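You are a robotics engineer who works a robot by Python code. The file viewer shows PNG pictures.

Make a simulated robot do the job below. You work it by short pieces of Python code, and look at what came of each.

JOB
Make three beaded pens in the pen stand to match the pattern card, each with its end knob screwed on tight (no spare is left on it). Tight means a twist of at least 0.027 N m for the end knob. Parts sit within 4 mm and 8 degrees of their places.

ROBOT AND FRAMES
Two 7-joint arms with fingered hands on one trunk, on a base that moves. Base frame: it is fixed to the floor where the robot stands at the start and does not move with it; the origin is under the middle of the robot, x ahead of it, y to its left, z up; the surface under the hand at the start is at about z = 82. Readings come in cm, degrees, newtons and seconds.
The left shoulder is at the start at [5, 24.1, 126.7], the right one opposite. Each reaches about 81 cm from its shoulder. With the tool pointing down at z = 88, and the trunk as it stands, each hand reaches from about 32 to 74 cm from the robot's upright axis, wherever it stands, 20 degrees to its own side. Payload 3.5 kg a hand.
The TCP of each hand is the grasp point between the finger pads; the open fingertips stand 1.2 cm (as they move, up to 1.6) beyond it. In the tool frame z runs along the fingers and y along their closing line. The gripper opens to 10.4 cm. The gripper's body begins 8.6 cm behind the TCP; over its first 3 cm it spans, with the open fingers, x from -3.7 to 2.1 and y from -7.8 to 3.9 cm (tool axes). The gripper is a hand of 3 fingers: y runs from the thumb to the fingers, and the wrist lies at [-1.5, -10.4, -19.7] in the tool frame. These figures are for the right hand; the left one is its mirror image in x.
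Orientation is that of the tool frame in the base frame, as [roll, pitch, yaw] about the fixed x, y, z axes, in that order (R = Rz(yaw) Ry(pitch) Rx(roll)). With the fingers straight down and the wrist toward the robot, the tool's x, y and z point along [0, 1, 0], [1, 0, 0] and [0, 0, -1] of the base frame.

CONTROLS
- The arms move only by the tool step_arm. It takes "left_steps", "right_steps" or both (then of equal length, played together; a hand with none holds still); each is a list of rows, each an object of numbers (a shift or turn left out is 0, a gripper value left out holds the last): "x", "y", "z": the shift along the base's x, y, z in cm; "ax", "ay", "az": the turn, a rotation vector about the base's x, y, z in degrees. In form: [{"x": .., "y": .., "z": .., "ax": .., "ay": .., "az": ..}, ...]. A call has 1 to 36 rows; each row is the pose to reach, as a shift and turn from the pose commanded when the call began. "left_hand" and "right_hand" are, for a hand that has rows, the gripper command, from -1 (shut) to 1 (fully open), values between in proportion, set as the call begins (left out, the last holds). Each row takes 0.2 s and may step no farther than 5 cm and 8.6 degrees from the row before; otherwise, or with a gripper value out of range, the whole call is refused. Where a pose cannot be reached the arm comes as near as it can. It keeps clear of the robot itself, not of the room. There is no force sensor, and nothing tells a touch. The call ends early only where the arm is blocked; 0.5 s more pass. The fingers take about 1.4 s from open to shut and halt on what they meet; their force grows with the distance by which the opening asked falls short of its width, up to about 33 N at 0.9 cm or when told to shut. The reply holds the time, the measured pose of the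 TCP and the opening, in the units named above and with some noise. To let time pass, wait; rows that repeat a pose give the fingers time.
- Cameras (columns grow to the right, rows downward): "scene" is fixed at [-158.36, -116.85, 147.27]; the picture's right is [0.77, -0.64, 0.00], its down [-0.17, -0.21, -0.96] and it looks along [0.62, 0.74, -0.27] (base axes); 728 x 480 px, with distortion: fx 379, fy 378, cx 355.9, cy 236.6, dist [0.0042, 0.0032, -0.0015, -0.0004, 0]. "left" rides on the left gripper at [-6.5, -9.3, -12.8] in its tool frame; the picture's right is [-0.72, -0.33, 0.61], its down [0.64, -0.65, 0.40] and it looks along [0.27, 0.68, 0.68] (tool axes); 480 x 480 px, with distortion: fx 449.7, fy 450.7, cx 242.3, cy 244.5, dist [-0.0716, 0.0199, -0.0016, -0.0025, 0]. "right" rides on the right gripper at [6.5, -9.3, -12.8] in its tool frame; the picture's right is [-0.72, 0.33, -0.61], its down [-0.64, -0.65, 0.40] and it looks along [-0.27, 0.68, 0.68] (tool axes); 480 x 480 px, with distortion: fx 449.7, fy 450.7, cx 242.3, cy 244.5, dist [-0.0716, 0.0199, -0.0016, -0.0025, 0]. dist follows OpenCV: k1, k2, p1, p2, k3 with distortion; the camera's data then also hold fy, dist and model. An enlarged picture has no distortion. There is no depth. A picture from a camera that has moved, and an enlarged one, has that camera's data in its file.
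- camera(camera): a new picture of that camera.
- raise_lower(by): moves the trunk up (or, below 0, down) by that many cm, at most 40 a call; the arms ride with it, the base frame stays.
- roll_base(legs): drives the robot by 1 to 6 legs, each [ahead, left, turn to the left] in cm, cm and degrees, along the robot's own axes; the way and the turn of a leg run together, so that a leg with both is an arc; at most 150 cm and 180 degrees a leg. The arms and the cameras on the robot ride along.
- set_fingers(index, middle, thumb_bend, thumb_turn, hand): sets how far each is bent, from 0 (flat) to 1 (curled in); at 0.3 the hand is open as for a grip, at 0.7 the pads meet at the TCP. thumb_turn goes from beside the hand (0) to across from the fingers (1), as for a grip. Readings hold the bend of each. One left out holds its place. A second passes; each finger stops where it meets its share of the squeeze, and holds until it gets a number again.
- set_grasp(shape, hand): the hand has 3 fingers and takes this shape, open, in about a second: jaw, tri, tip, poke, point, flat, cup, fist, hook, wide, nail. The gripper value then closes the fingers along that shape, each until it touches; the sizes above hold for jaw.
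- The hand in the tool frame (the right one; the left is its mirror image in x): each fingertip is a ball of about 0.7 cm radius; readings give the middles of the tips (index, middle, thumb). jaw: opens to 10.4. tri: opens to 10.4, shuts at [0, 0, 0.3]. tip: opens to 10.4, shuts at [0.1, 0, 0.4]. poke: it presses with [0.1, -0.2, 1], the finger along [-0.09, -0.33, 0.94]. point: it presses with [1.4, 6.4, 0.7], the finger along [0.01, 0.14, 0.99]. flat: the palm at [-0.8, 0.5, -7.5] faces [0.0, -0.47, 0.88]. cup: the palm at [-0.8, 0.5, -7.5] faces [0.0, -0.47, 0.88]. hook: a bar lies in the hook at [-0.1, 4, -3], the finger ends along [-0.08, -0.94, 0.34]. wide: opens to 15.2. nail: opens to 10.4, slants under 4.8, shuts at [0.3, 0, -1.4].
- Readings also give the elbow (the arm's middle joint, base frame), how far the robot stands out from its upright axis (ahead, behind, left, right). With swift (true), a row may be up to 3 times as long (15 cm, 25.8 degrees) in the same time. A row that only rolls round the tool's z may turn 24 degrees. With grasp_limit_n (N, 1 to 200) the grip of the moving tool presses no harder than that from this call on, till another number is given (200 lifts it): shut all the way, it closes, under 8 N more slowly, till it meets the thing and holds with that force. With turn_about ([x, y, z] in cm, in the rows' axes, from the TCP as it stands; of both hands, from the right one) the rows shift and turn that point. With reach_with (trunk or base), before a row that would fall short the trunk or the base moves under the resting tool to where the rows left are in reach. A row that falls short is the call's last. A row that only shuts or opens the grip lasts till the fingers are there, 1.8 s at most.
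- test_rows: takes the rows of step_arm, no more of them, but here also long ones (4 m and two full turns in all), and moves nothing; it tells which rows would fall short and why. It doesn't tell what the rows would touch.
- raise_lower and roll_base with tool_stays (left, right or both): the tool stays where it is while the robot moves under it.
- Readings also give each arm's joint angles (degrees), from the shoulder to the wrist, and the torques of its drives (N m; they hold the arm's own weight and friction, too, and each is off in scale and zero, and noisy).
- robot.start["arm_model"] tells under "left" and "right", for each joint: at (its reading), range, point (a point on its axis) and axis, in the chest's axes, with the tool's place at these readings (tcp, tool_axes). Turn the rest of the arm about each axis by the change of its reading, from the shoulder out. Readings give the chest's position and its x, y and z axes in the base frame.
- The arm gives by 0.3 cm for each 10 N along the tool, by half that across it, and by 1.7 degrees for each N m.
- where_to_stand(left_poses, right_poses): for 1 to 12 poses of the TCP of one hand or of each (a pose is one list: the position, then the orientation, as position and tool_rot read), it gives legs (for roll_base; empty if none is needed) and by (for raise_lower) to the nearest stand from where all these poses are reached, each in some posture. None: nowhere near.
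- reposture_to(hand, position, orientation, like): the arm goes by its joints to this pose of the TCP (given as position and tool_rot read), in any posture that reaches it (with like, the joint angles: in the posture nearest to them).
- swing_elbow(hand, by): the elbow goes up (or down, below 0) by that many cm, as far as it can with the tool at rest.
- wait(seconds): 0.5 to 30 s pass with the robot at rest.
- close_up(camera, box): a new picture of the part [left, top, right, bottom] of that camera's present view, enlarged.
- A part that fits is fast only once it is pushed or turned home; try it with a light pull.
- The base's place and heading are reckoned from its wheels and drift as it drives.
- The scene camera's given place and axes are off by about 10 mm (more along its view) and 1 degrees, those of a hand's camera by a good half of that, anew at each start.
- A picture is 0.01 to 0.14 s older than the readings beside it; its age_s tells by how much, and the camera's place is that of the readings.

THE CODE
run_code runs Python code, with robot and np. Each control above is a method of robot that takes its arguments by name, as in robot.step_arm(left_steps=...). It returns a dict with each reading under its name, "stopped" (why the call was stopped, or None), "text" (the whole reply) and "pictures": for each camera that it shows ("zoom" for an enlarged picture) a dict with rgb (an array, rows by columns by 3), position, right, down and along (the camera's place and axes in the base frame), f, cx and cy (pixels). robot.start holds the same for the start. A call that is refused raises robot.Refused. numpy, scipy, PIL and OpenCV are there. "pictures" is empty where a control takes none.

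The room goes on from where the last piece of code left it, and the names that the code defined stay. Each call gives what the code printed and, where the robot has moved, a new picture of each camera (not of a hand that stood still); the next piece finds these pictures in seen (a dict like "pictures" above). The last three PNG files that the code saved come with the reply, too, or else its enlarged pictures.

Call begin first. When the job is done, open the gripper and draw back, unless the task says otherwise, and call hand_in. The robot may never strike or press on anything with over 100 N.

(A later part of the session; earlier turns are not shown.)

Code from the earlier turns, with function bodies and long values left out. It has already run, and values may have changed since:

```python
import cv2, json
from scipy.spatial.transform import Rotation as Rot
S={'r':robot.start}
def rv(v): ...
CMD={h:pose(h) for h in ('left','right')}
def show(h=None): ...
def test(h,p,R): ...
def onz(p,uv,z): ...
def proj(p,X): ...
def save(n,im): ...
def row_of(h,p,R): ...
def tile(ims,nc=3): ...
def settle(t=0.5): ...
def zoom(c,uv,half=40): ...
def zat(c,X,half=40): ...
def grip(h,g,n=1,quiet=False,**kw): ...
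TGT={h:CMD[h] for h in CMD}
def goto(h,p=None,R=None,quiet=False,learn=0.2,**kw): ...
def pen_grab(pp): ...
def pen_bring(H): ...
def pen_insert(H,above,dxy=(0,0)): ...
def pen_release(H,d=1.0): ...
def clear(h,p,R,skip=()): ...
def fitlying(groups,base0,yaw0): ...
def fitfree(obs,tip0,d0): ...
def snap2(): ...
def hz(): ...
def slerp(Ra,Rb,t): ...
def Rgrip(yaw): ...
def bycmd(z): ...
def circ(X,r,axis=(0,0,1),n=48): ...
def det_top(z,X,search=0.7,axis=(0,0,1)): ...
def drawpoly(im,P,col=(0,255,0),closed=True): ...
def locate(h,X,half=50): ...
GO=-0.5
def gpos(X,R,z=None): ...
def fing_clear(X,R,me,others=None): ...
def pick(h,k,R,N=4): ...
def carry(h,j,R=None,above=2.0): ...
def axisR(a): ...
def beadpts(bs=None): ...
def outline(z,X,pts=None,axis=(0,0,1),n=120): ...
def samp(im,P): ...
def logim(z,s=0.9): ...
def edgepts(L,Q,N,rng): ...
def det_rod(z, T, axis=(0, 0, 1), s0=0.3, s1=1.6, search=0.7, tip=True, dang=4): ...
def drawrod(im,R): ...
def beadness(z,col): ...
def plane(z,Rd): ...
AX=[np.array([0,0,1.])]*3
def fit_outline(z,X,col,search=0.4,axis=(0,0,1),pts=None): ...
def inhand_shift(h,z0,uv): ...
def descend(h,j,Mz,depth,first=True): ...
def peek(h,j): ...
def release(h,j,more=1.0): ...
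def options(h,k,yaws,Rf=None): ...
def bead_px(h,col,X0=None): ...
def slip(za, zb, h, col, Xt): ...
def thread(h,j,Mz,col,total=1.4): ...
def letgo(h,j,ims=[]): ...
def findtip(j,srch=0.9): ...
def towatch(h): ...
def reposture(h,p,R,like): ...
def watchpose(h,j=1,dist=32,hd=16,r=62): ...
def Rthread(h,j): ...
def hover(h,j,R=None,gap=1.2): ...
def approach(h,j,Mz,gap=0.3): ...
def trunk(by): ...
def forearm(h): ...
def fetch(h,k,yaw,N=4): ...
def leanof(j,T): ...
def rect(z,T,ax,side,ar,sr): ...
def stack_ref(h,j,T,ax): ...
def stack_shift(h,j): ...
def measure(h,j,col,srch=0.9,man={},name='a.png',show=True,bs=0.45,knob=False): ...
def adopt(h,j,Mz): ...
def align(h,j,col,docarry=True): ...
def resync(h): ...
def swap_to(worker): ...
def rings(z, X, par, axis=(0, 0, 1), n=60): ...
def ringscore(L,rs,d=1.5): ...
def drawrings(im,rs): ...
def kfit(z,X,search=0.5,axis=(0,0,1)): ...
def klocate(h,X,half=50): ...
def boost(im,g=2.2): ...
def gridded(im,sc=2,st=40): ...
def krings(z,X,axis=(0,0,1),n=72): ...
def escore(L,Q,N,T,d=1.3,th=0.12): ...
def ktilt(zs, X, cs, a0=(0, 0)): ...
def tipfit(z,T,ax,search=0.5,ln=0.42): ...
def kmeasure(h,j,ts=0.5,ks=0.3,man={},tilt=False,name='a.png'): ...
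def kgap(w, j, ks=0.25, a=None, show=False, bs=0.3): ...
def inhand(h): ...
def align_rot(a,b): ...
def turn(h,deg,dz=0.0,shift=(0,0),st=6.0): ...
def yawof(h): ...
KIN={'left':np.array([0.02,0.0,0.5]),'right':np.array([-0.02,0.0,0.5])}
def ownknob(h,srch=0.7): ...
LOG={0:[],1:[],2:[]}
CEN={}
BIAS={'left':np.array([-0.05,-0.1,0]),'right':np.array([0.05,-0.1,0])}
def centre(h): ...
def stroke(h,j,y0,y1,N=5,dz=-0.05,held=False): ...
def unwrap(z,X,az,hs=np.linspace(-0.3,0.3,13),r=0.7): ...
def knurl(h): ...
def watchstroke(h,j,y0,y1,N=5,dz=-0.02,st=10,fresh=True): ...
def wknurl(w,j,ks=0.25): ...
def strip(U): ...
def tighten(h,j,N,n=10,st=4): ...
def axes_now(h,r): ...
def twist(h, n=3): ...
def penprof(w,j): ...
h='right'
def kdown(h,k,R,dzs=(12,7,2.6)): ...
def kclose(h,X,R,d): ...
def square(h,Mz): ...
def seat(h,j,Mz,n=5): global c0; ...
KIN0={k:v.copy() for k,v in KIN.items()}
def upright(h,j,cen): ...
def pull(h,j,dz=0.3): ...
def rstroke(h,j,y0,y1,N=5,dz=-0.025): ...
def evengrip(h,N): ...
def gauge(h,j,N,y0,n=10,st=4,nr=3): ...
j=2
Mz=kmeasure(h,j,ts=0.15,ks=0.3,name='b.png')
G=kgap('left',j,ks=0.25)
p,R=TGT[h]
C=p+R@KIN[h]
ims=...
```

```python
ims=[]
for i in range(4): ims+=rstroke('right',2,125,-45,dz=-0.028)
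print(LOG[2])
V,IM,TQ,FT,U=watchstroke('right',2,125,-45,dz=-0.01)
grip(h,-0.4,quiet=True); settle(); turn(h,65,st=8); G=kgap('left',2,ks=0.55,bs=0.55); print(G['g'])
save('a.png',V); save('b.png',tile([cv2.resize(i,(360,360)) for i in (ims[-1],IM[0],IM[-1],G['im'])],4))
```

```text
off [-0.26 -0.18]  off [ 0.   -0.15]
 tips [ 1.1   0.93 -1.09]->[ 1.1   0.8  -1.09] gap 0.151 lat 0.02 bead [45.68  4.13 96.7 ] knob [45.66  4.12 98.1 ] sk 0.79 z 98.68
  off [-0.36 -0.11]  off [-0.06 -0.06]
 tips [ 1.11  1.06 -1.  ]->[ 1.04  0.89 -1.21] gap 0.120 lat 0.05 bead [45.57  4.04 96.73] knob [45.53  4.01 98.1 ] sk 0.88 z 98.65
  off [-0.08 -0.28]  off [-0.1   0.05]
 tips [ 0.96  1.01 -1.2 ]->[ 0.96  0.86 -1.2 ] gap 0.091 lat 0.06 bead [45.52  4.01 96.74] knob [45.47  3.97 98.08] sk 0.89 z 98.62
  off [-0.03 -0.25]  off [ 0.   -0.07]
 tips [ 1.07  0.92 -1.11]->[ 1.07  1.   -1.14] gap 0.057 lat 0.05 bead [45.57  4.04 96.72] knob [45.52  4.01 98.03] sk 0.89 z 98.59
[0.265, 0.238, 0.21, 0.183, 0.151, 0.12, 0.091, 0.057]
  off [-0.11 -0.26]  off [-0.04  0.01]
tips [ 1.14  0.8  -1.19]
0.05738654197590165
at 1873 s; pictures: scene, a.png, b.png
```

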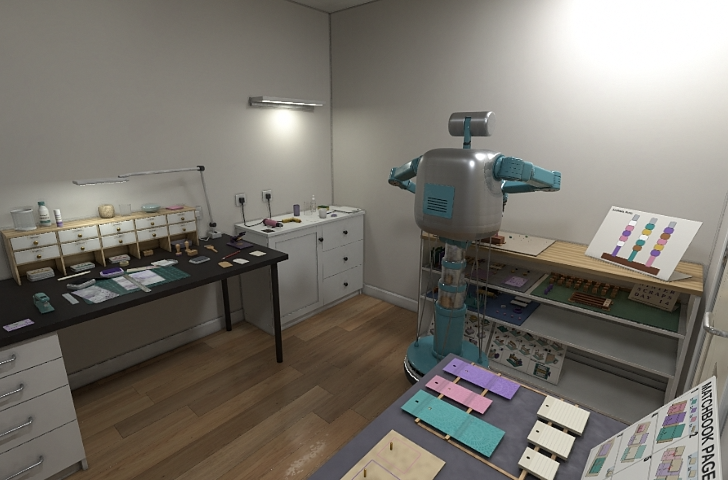

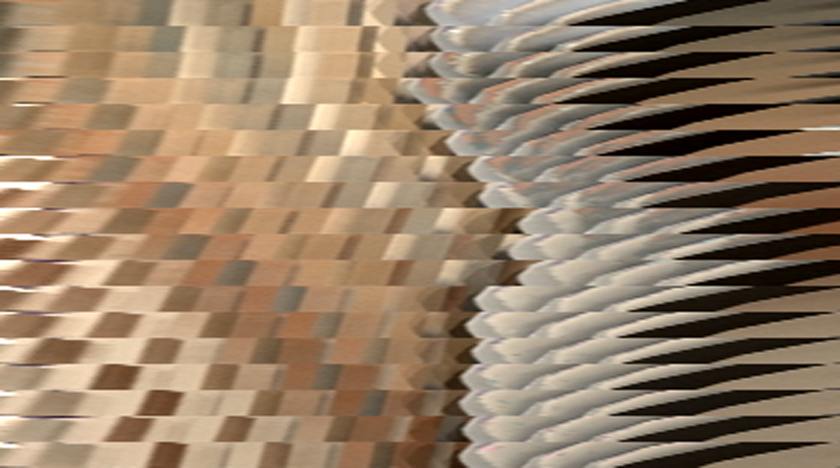

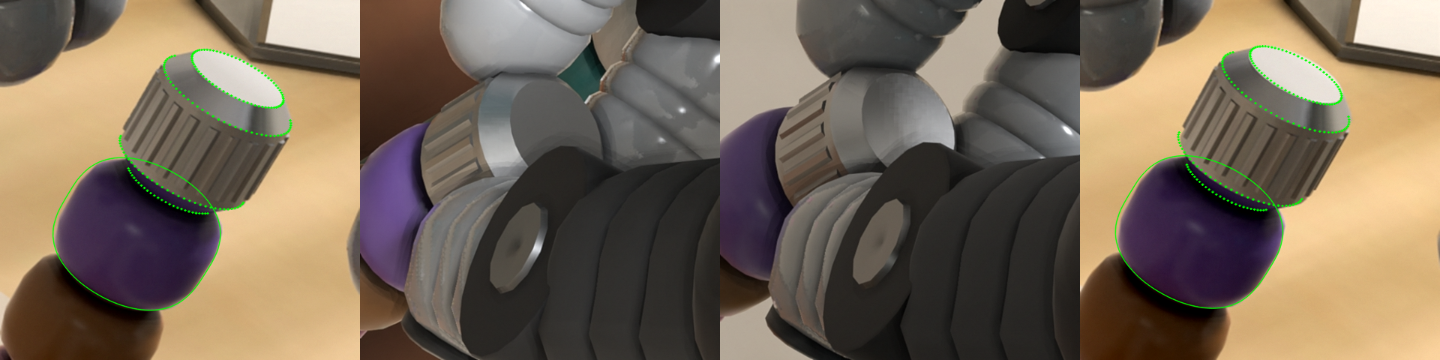

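```python
turn('right',90-yawof('right'),st=8)
def Rhold(al=25,psi=10.4):
    z=np.array([np.cos(np.radians(al))*np.cos(np.radians(psi)),np.cos(np.radians(al))*np.sin(np.radians(psi)),-np.sin(np.radians(al))]); y=np.array([np.sin(np.radians(psi)),-np.cos(np.radians(psi)),0]); return np.c_[np.cross(y,z),y,z]
RH_=Rhold()
def holdp(j,back=0): return np.r_[CEN[j],89.15]-(0.35+back)*RH_[:,2]
goto('left',[44,29,103],quiet=True); goto('left',[50,29,104],Rgrip(-20),quiet=True); show()
print(test('left',[36,26,104],Rgrip(-80)))
for j in range(3): print(j,holdp(j),clear('left',holdp(j),RH_,skip=(j,)),clear('left',holdp(j,7),RH_))
```

```text
left [50.15, 29.03, 104.03] [177.0, 0.0, 70.3] gap 0.59 q [52.7, 63.7, -56.2, 109.2, 57.3, -54.9, 24.8]
right [45.38, 4.1, 98.72] [178.1, -1.0, -179.7] gap 3.0 q [83.3, 16.6, -102.1, 78.9, 109.1, -40.8, -39.9]
every row is in reach
left fingertips at the last pose, as now bent (base frame): [[35.2, 24.8, 103.7], [36.9, 25.1, 103.7], [35.7, 27.0, 103.7]]
0 [42.79 16.66 89.3 ] {'rod': (2.6, 10.0, 1.0), 'stand': (1.6, 11.0), 'wall': (33.4, 11.0), 'mat': (3.6, 0.0)} {'rod': (6.5, 11.0, 0.0), 'stand': (6.1, 11.0), 'wall': (39.7, 11.0), 'mat': (6.5, 0.0)}
1 [43.99 10.27 89.3 ] {'rod': (2.4, 11.0, 0.0), 'stand': (1.6, 11.0), 'wall': (33.3, 11.0), 'mat': (3.6, 0.0)} {'rod': (6.5, 11.0, 1.0), 'stand': (6.1, 11.0), 'wall': (39.7, 11.0), 'mat': (6.5, 0.0)}
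2 [45.17  3.92 89.3 ] {'rod': (2.3, 11.0, 1.0), 'stand': (1.6, 11.0), 'wall': (33.3, 11.0), 'mat': (3.6, 0.0)} {'rod': (6.5, 11.0, 2.0), 'stand': (6.1, 11.0), 'wall': (39.7, 11.0), 'mat': (6.5, 0.0)}
at 1879 s; pictures: scene, right, left
```

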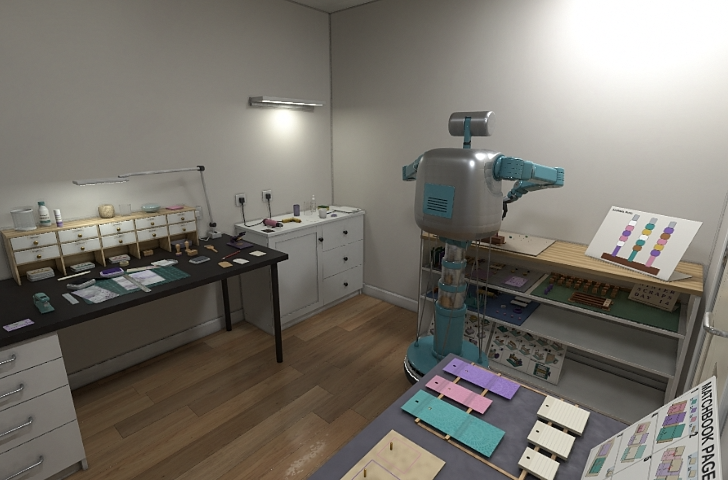

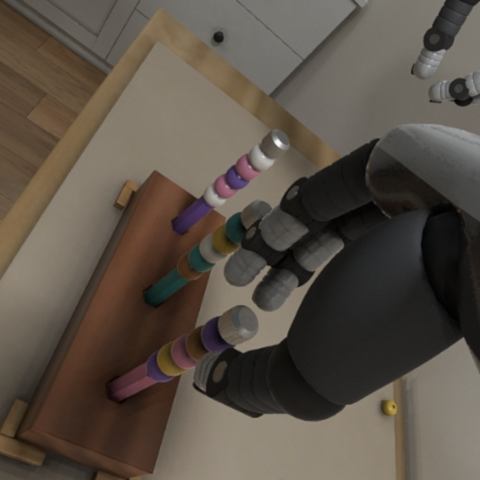

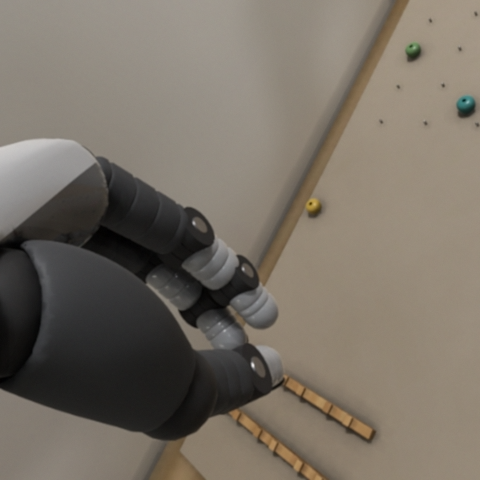

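```python
goto('left',[37,26,104],Rgrip(-80))
def testpath(h,ps):
    p0,R_0=CMD[h]; rows=[]; pa,Ra=p0,R_0
    for p,R in ps:
        w=Rot.from_matrix(R@Ra.T).as_rotvec(degrees=True); n=int(max(1,np.ceil(np.linalg.norm(p-pa)/5),np.ceil(np.linalg.norm(w)/12)))
        rows+=[row_of(h,pa+(np.array(p)-pa)*(i+1)/n,rv(w*(i+1)/n)@Ra) for i in range(n)]; pa,Ra=np.array(p,float),R
    return len(rows),robot.test_rows(**{h+'_steps':rows})['text']
print(testpath('left',[(np.array([35,22,97.]),RH_),(holdp(0,7),RH_),(holdp(2,7),RH_),(holdp(2,0),RH_)]))
```

```text
left at [ 37.18  26.13 104.06] e [0.18 0.13 0.06] [ 0.25 -0.26 -0.1 ] off [ 0.16  0.16 -0.01] gap 0.59 q [48.0, 72.9, -54.4, 114.4, 105.4, -59.4, -51.5]
(13, 'every row is in reach\nleft fingertips at the last pose, as now bent (base frame): [[45.5, 3.1, 88.3], [46.2, 3.2, 90.0], [45.4, 5.1, 89.2]]')
at 1882 s; pictures: scene, left
```

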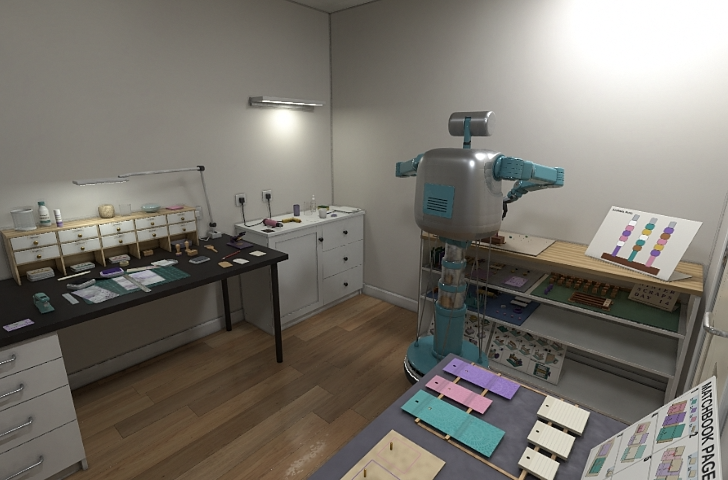

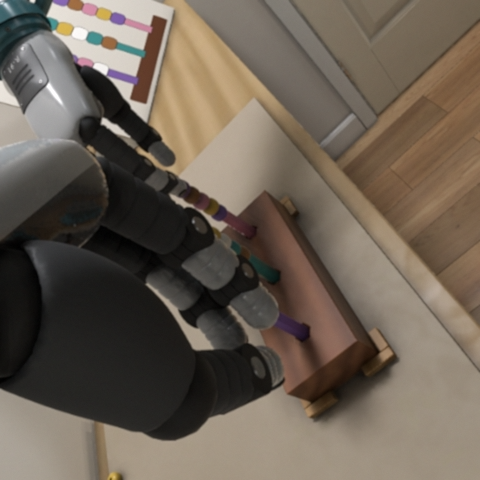

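```python
goto('left',[35,22,97],RH_); print(S['r']['left_elbow'])
goto('left',holdp(1,7.5),step=2.5); print(S['r']['left_elbow'])
goto('left',holdp(2,7),step=2); print(S['r']['left_elbow'])
grip('left',GO); settle()
X=np.r_[CEN[2],89.2]
a=zat('left',X,110); b=zat('right',X-[3,0,-1],110)
save('a.png',tile([drawpoly(i['rgb'].copy(),proj(i,[X-[0,0,1.95],X+[0,0,2.0]]),(255,255,0),False) for i in (a,b)],2))
```

```text
left at [34.69 22.03 97.03] e [-0.31  0.03  0.03] [0.02 0.11 0.29] off [ 0.09  0.17 -0.  ] gap 0.59 q [-2.5, 69.3, -54.6, 133.5, -55.2, -34.0, 23.0]
[4.07, 51.4, 118.93]
left at [37.45  8.94 92.53] e [ 0.15 -0.11  0.06] [0.32 0.16 0.32] off [0.12 0.15 0.01] gap 0.59 q [8.9, 39.6, -65.8, 120.4, -43.7, -41.5, -1.4]
[7.4, 41.33, 107.05]
left at [38.92  2.74 92.25] e [-0.01 -0.04 -0.01] [-0.13 -0.23  0.34] off [0.12 0.14 0.01] gap 0.59 q [13.5, 27.7, -69.4, 113.1, -42.3, -45.4, -5.6]
[9.75, 35.62, 104.43]
left -0.5 gap 2.53 [[-0.88, 1.98, 0.36], [0.87, 1.99, 0.4], [0.0, -2.08, 0.34]] [0.6, 0.6, 0.6, 1.0]
at 1888 s; pictures: scene, left, a.png
```

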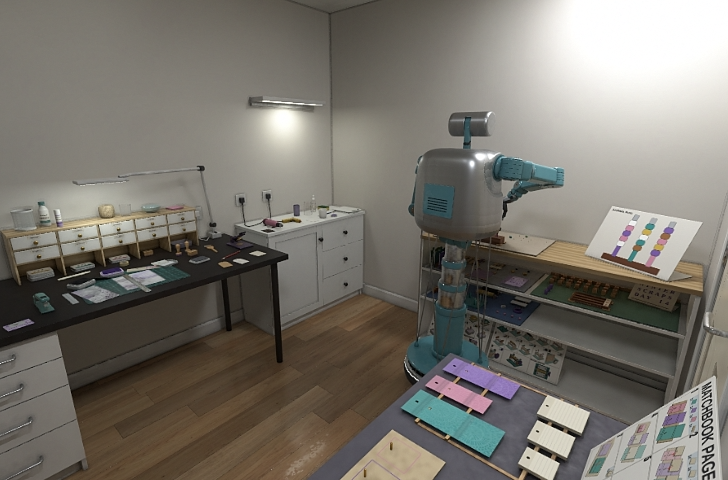

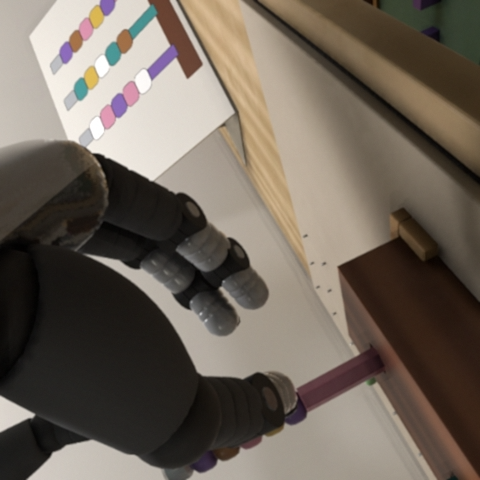

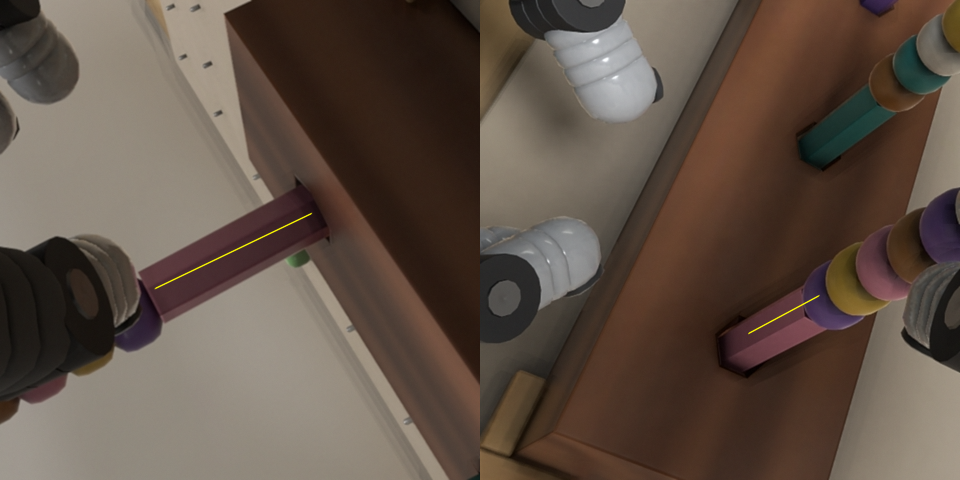

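```python
def lookhold(j):
    X=np.r_[CEN[j],89.2]; out=[]
    for c,half in (('left',90),('right',60)):
        i=zat(c,X,half); out.append(drawpoly(boost(i['rgb'],1.3),proj(i,[X-[0,0,1.95],X+[0,0,2.0]]),(255,255,0),False))
    return out
goto('left',holdp(2,2.0),step=1.0); settle(); ims=lookhold(2)
goto('left',holdp(2,0.6),step=0.4); settle(); ims+=lookhold(2)
save('a.png',tile(ims,2))
```

```text
left at [43.3   3.63 90.2 ] e [-0.09  0.03  0.06] [-0.09 -0.22  0.43] off [0.1  0.15 0.02] gap 2.56 q [17.3, 26.5, -66.8, 104.1, -40.6, -38.2, -2.6]
left at [44.59  3.79 89.65] e [-0.04 -0.03  0.1 ] [-0.13 -0.23  0.24] off [0.1  0.14 0.04] gap 2.56 q [18.5, 25.9, -66.1, 101.1, -40.3, -36.0, -1.7]
at 1892 s; pictures: scene, left, a.png
```

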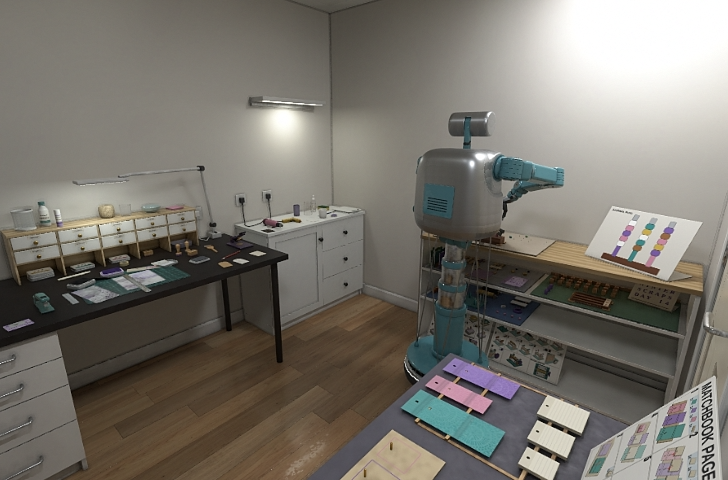

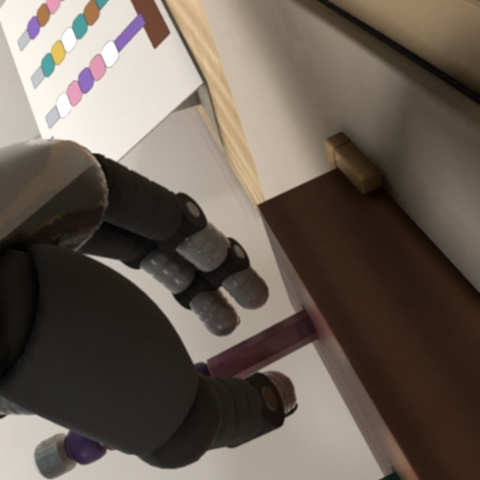

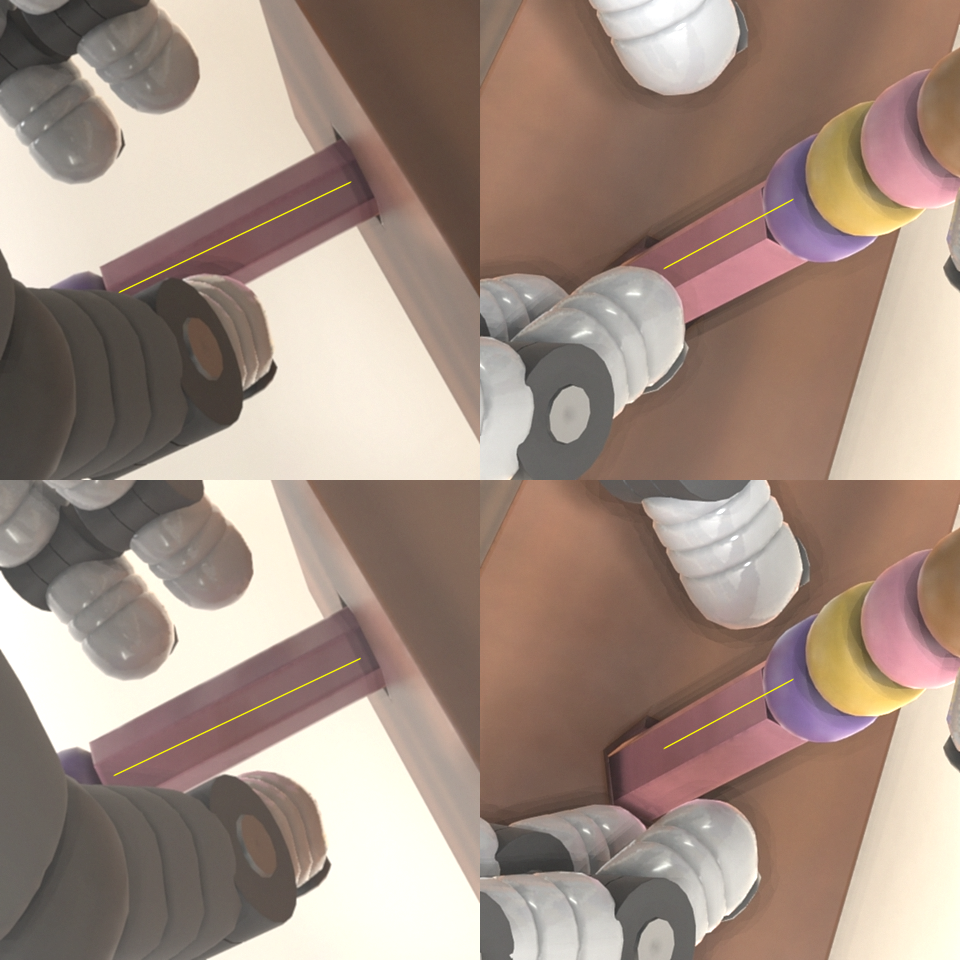

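```python
goto('left',holdp(2,-0.1)+[0,-0.05,0.05],step=0.2); settle(); ims=lookhold(2)
grip('left',-1,n=2,grasp_limit_n=3); settle(); ims+=lookhold(2); print(S['r']['left_fingertips'])
save('a.png',tile(ims,2))
```

```text
left at [45.36  3.83 89.25] e [ 0.1  -0.06 -0.06] [ 0.11  0.12 -0.13] off [0.12 0.13 0.03] gap 2.56 q [19.4, 25.6, -66.1, 99.6, -39.4, -34.9, -1.8]
left -1 gap 0.7 [[-0.89, 0.99, 0.43], [0.76, 0.82, 0.42], [0.02, -1.5, 0.33]] [0.67, 0.69, 0.65, 1.0]
[[-0.89, 0.99, 0.43], [0.76, 0.82, 0.42], [0.02, -1.5, 0.33]]
at 1895 s; pictures: scene, left, a.png
```

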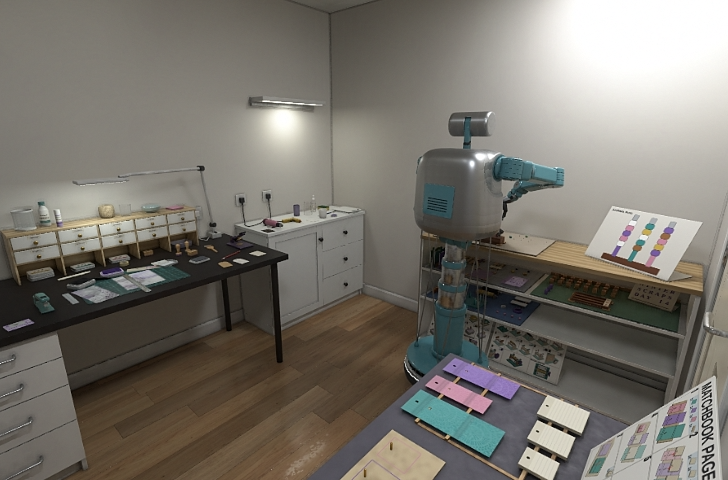

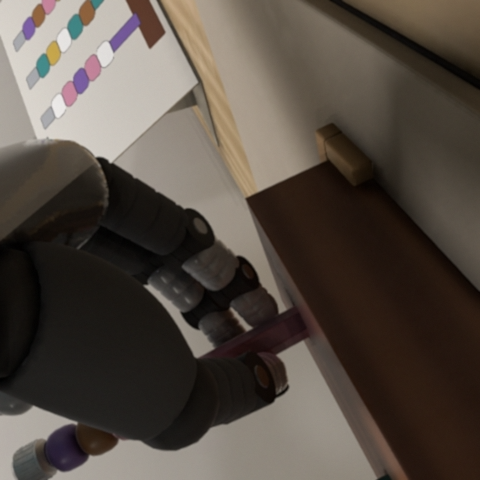

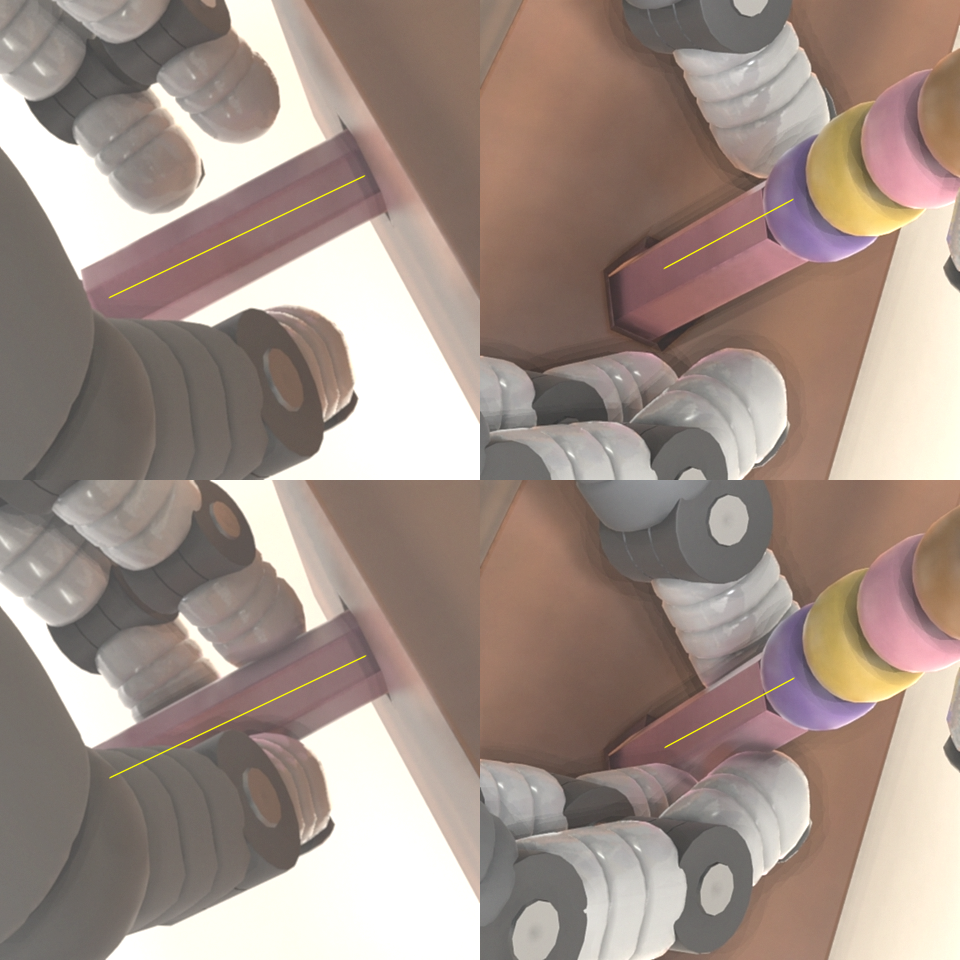

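```python
grip('left',-1,n=3,grasp_limit_n=14); settle()
def barrel(j):
    X=np.r_[CEN[j],88.2]; z=zoom('left',(280,335),45); return z['rgb']
def gauge2(j,N,y0,n=12,st=4,nr=4):
    h='right'; turn(h,y0+6-yawof(h),st=8); turn(h,-6,st=3)
    if N: evengrip(h,N)
    T=[];U=[];Bi=[];IM=[]
    for i in range(n+1):
        if i: turn(h,-st,0,st=4)
        T.append(twist(h,nr))
        if N:
            u,im,x=knurl(h); U.append(u); IM.append(im)
            if i in (0,n//2,n): Bi.append(barrel(j))
            if np.linalg.norm(x[:2]-KIN[h][:2])>0.6: print('knob off',x); break
    if N:
        print(' tips',np.array(S['r'][h+'_fingertips'])[:,1],np.array(S['r']['left_fingertips'])[:,1]); grip(h,-0.4,quiet=True); settle(); Bi.append(barrel(j))
        save('a.png',np.hstack([cv2.resize(strip(U),(700,480)),cv2.resize(np.vstack([IM[0],IM[-1]]),(240,480))])); save('b.png',tile([cv2.resize(boost(b,1.8),(360,360)) for b in Bi],4))
    print(N,np.round(np.array(T)*1000)); return np.array(T)
T0=gauge2(2,0,100)
T1=gauge2(2,10,100)
print('twist, mN m',np.round((T1-T0[:len(T1)])*1000))
```

```text
left -1 gap 0.51 [[-0.91, 0.93, 0.4], [0.8, 0.67, 0.44], [-0.01, -1.24, 0.32]] [0.68, 0.7, 0.66, 1.0]
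0 [ -3.  10.   5.  18.  15.  10.  14. -25. -28.  -2. -30.   4.  -9.]
  off [ 0.29 -0.1 ]  off [ 0.09 -0.09]
tips [ 0.73  0.81 -1.36] tips [ 0.56  0.79 -1.11] [ 0.78  0.61 -1.27]
10 [ 18.  25.  44.  45.  15.  69.  55.  50.  42.  56. -49. -15.  25.]
twist, mN m [ 21.  15.  39.  26.   0.  58.  40.  74.  71.  58. -19. -20.  34.]
at 1991 s; pictures: scene, right, a.png, b.png
```

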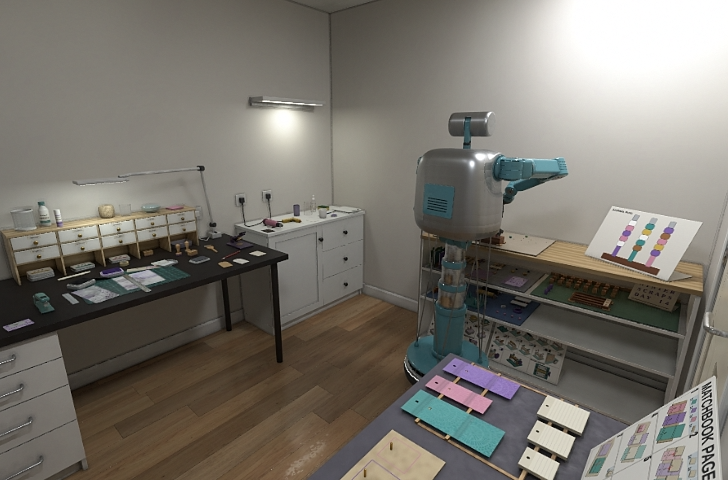

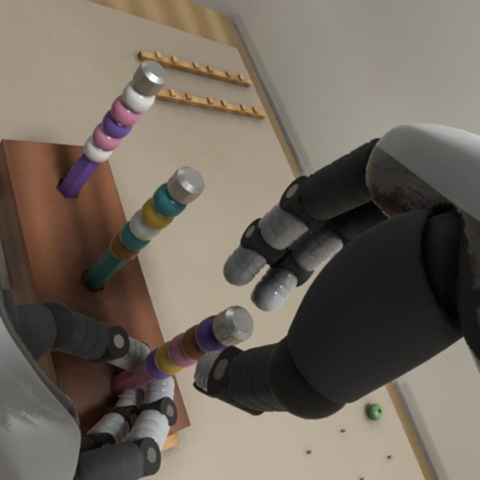

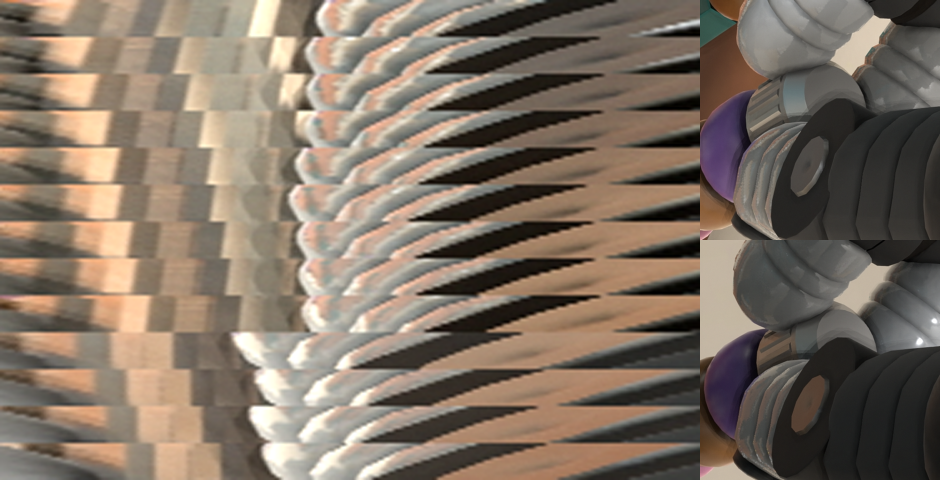

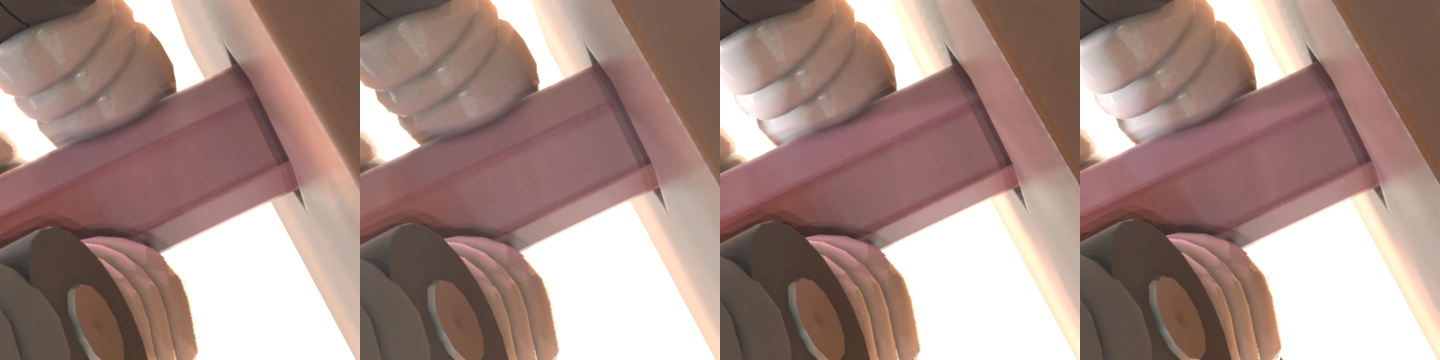

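```python
T2=gauge2(2,8,100,n=9)
print('twist, mN m',np.round((T2-T0[:len(T2)])*1000))
```

```text
off [ 0.   -0.15]
tips [ 0.91  0.94 -1.17] tips [ 0.77  1.07 -1.09] [ 0.72  0.57 -1.23]
8 [ 7.  3. 45. 37. 56. 17. 25. 43. 61.  7.]
twist, mN m [10. -6. 39. 19. 42.  7. 11. 68. 89.  9.]
at 2031 s; pictures: scene, right, a.png, b.png
```

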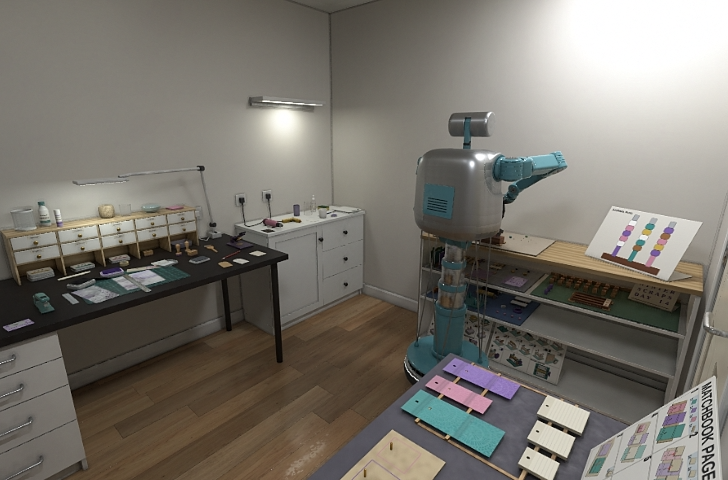

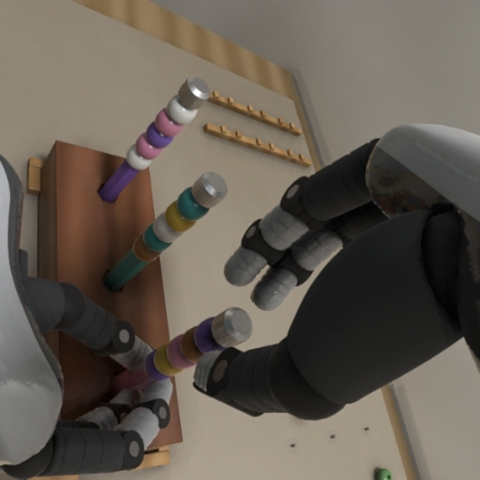

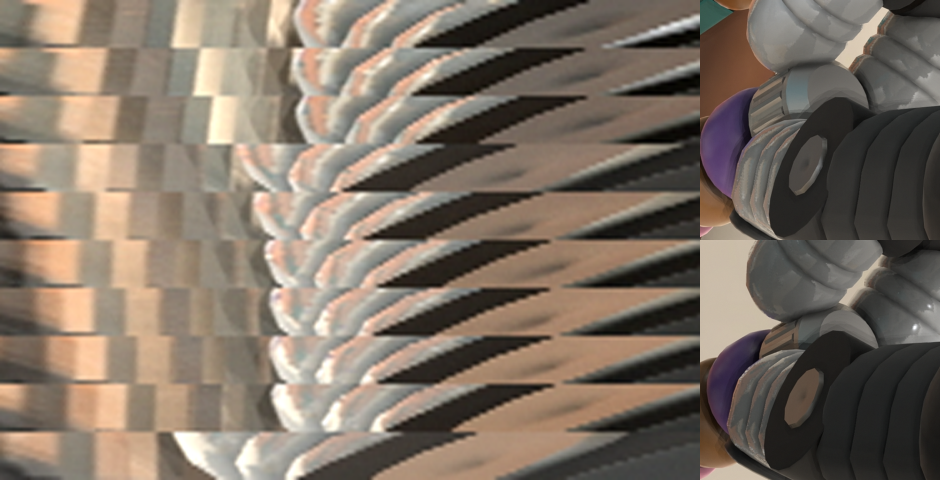

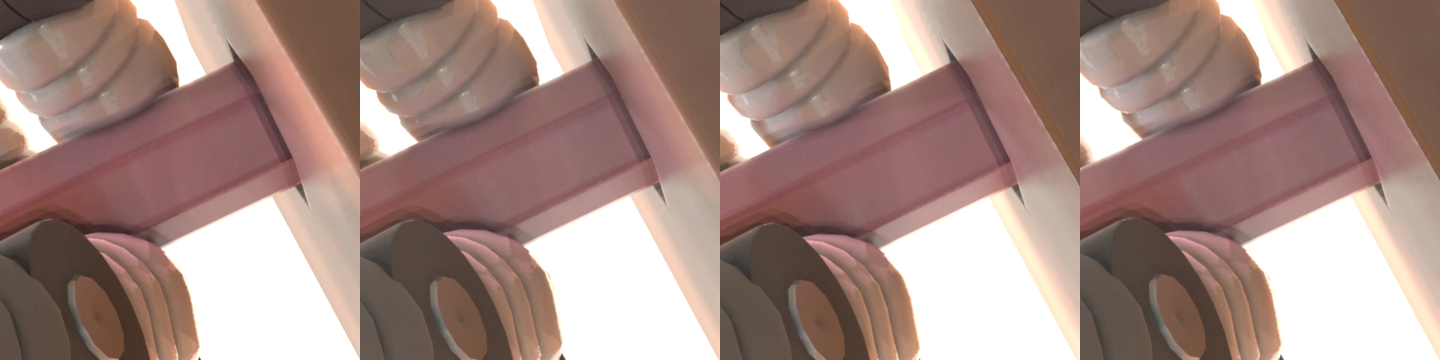

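```python
T3=gauge2(2,12,100,n=8)
print('twist, mN m',np.round((T3-T0[:len(T3)])*1000))
```

```text
off [-0.04 -0.19]  off [ 0.01 -0.06]
tips [ 0.84  0.79 -1.26] tips [ 0.7   0.77 -1.13] [ 0.8   0.48 -1.22]
12 [ 5. 25. 22. 70. 28. 32. 11. 43. 24.]
twist, mN m [ 8. 15. 17. 52. 13. 22. -3. 67. 52.]
at 2069 s; pictures: scene, right, a.png, b.png
```

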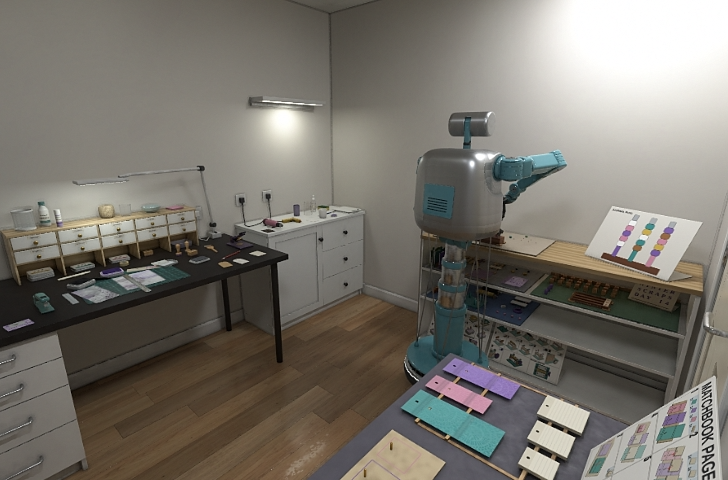

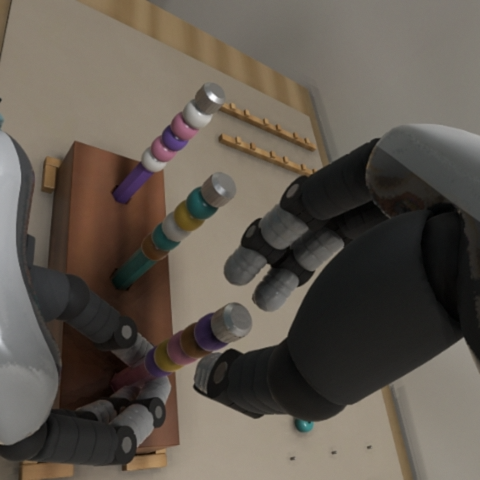

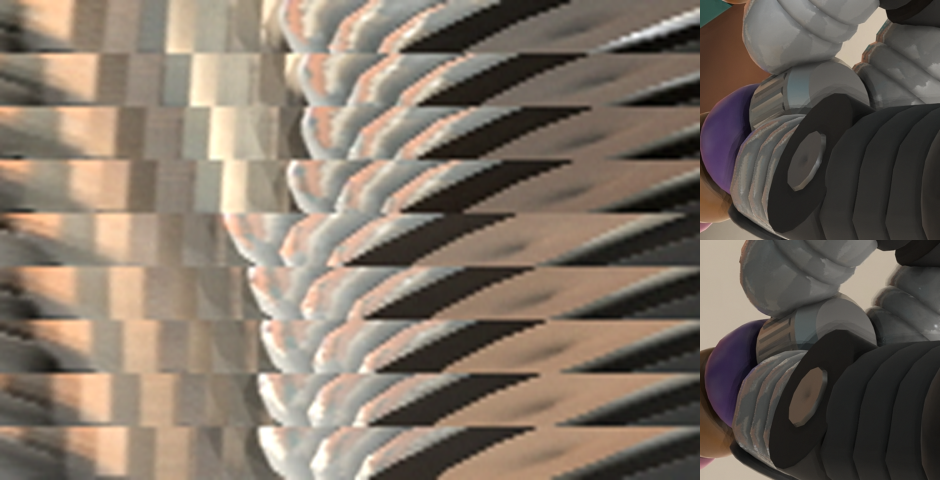

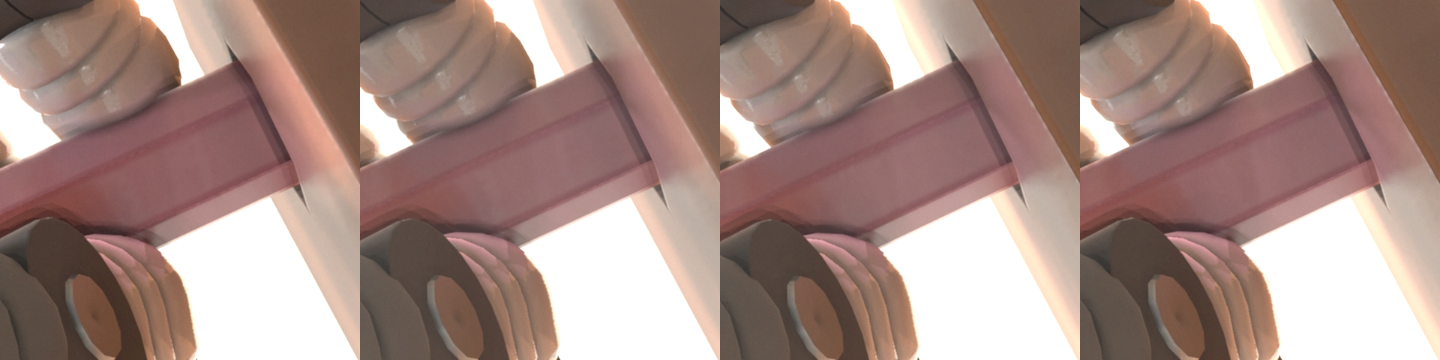

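```python
def next_pen(j0,j1):
    grip('left',GO,quiet=True); settle()
    goto('left',holdp(j0,2.5),step=0.6,quiet=True); goto('left',holdp(j0,6.5),step=1.5,quiet=True)
    h='right'; turn(h,90-yawof(h),st=8); p,R=TGT[h]; z=p[2]
    goto(h,p+[0,0,3],step=1,quiet=True)
    q=np.r_[CEN[j1],0]-R@KIN[h]; goto(h,np.r_[q[:2],z+3],step=2,quiet=True); settle()
    # find the knob from above before going down round it
    X=np.r_[CEN[j1],98.05]; zo=zat(h,X,70); c,s,rs,_=kfit(bycmd(zo),X,1.0); Xo=onz(bycmd(zo),c,X[2]); print('knob',Xo,round(s,2))
    assert s>0.45
    q=Xo-R@KIN[h]; goto(h,np.r_[q[:2],z+1.5],step=0.7,quiet=True); goto(h,np.r_[q[:2],z],step=0.4,quiet=True); settle()
    goto('left',holdp(j1,6.5),step=2,quiet=True); goto('left',holdp(j1,2.0),step=1.0,quiet=True); settle()
    save('a.png',tile([drawrings(zo['rgb'],rs)]+lookhold(j1)))
print(TGT['right'][0])
next_pen(2,1); show()
```

```text
[45.33  3.74 98.58]
knob [44.35 10.26 98.05] 0.83
left [42.27, 10.11, 90.11] [-179.7, -65.0, 10.0] gap 2.52 q [13.4, 37.7, -63.2, 110.1, -42.0, -33.2, 1.8]
right [44.33, 10.32, 98.58] [178.3, -1.4, -180.0] gap 3.01 q [85.7, 5.8, -106.7, 72.8, 111.8, -37.1, -35.7]
at 2083 s; pictures: scene, right, left, a.png
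```

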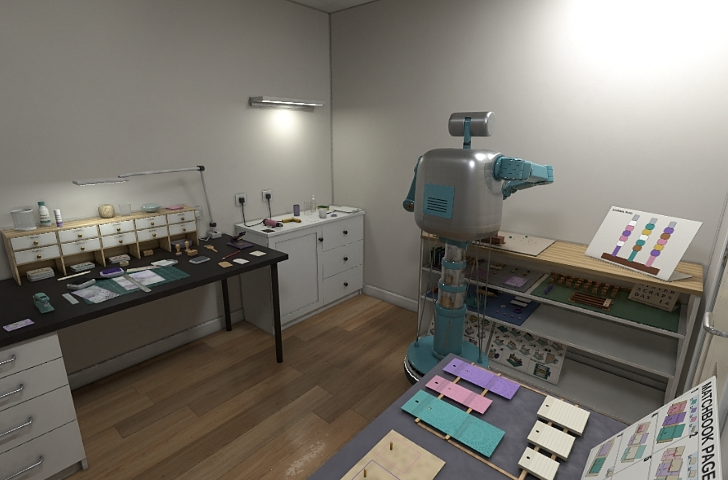

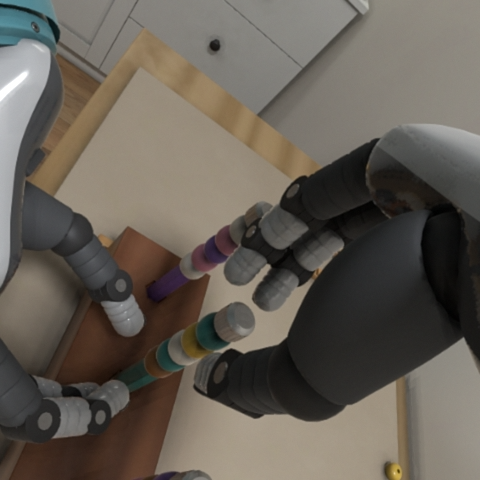

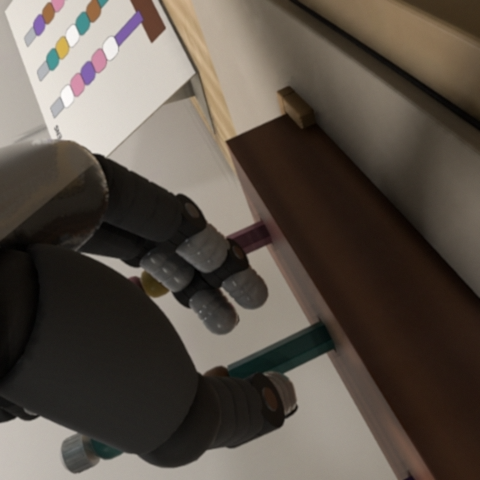

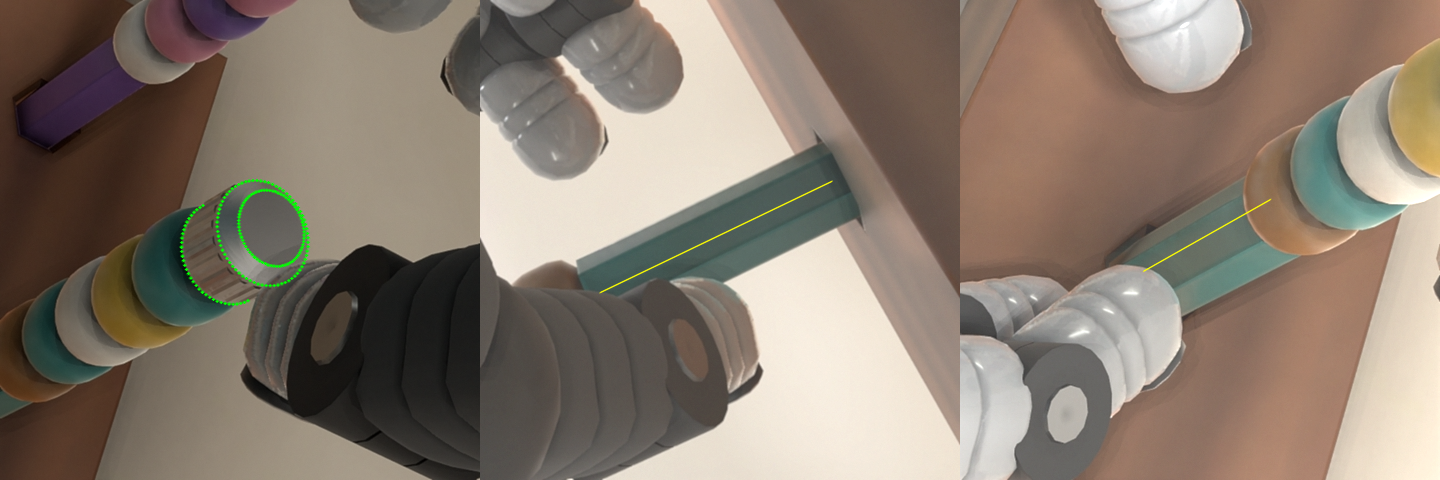

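```python
def hold(j):
    goto('left',holdp(j,0.6)+[0,0.1,0.05],step=0.4,quiet=True); goto('left',holdp(j,-0.1)+[0,0.1,0.05],step=0.2); settle()
    grip('left',-1,n=2,grasp_limit_n=3); settle(); ft=np.array(S['r']['left_fingertips'])
    if 2.0<ft[:2,1].mean()-ft[2,1]<2.7 and abs(ft[0,1]-ft[1,1])<0.5: grip('left',-1,n=3,grasp_limit_n=14); settle()
    else: print('odd grip')
    save('a.png',tile(lookhold(j),2))
hold(1)
```

```text
left at [43.91 10.41 89.4 ] e [-0.17  0.02  0.09] [ 0.12  0.02 -0.13] off [0.12 0.14 0.05] gap 2.52 q [15.5, 36.9, -63.2, 106.1, -42.0, -30.8, 3.7]
left -1 gap 0.86 [[-0.92, 0.96, 0.4], [0.87, 1.09, 0.48], [0.04, -1.35, 0.33]] [0.67, 0.68, 0.66, 1.0]
left -1 gap 0.72 [[-0.84, 0.9, 0.36], [0.93, 0.88, 0.31], [-0.01, -1.13, 0.17]] [0.68, 0.69, 0.66, 1.0]
at 2089 s; pictures: scene, left, a.png
```

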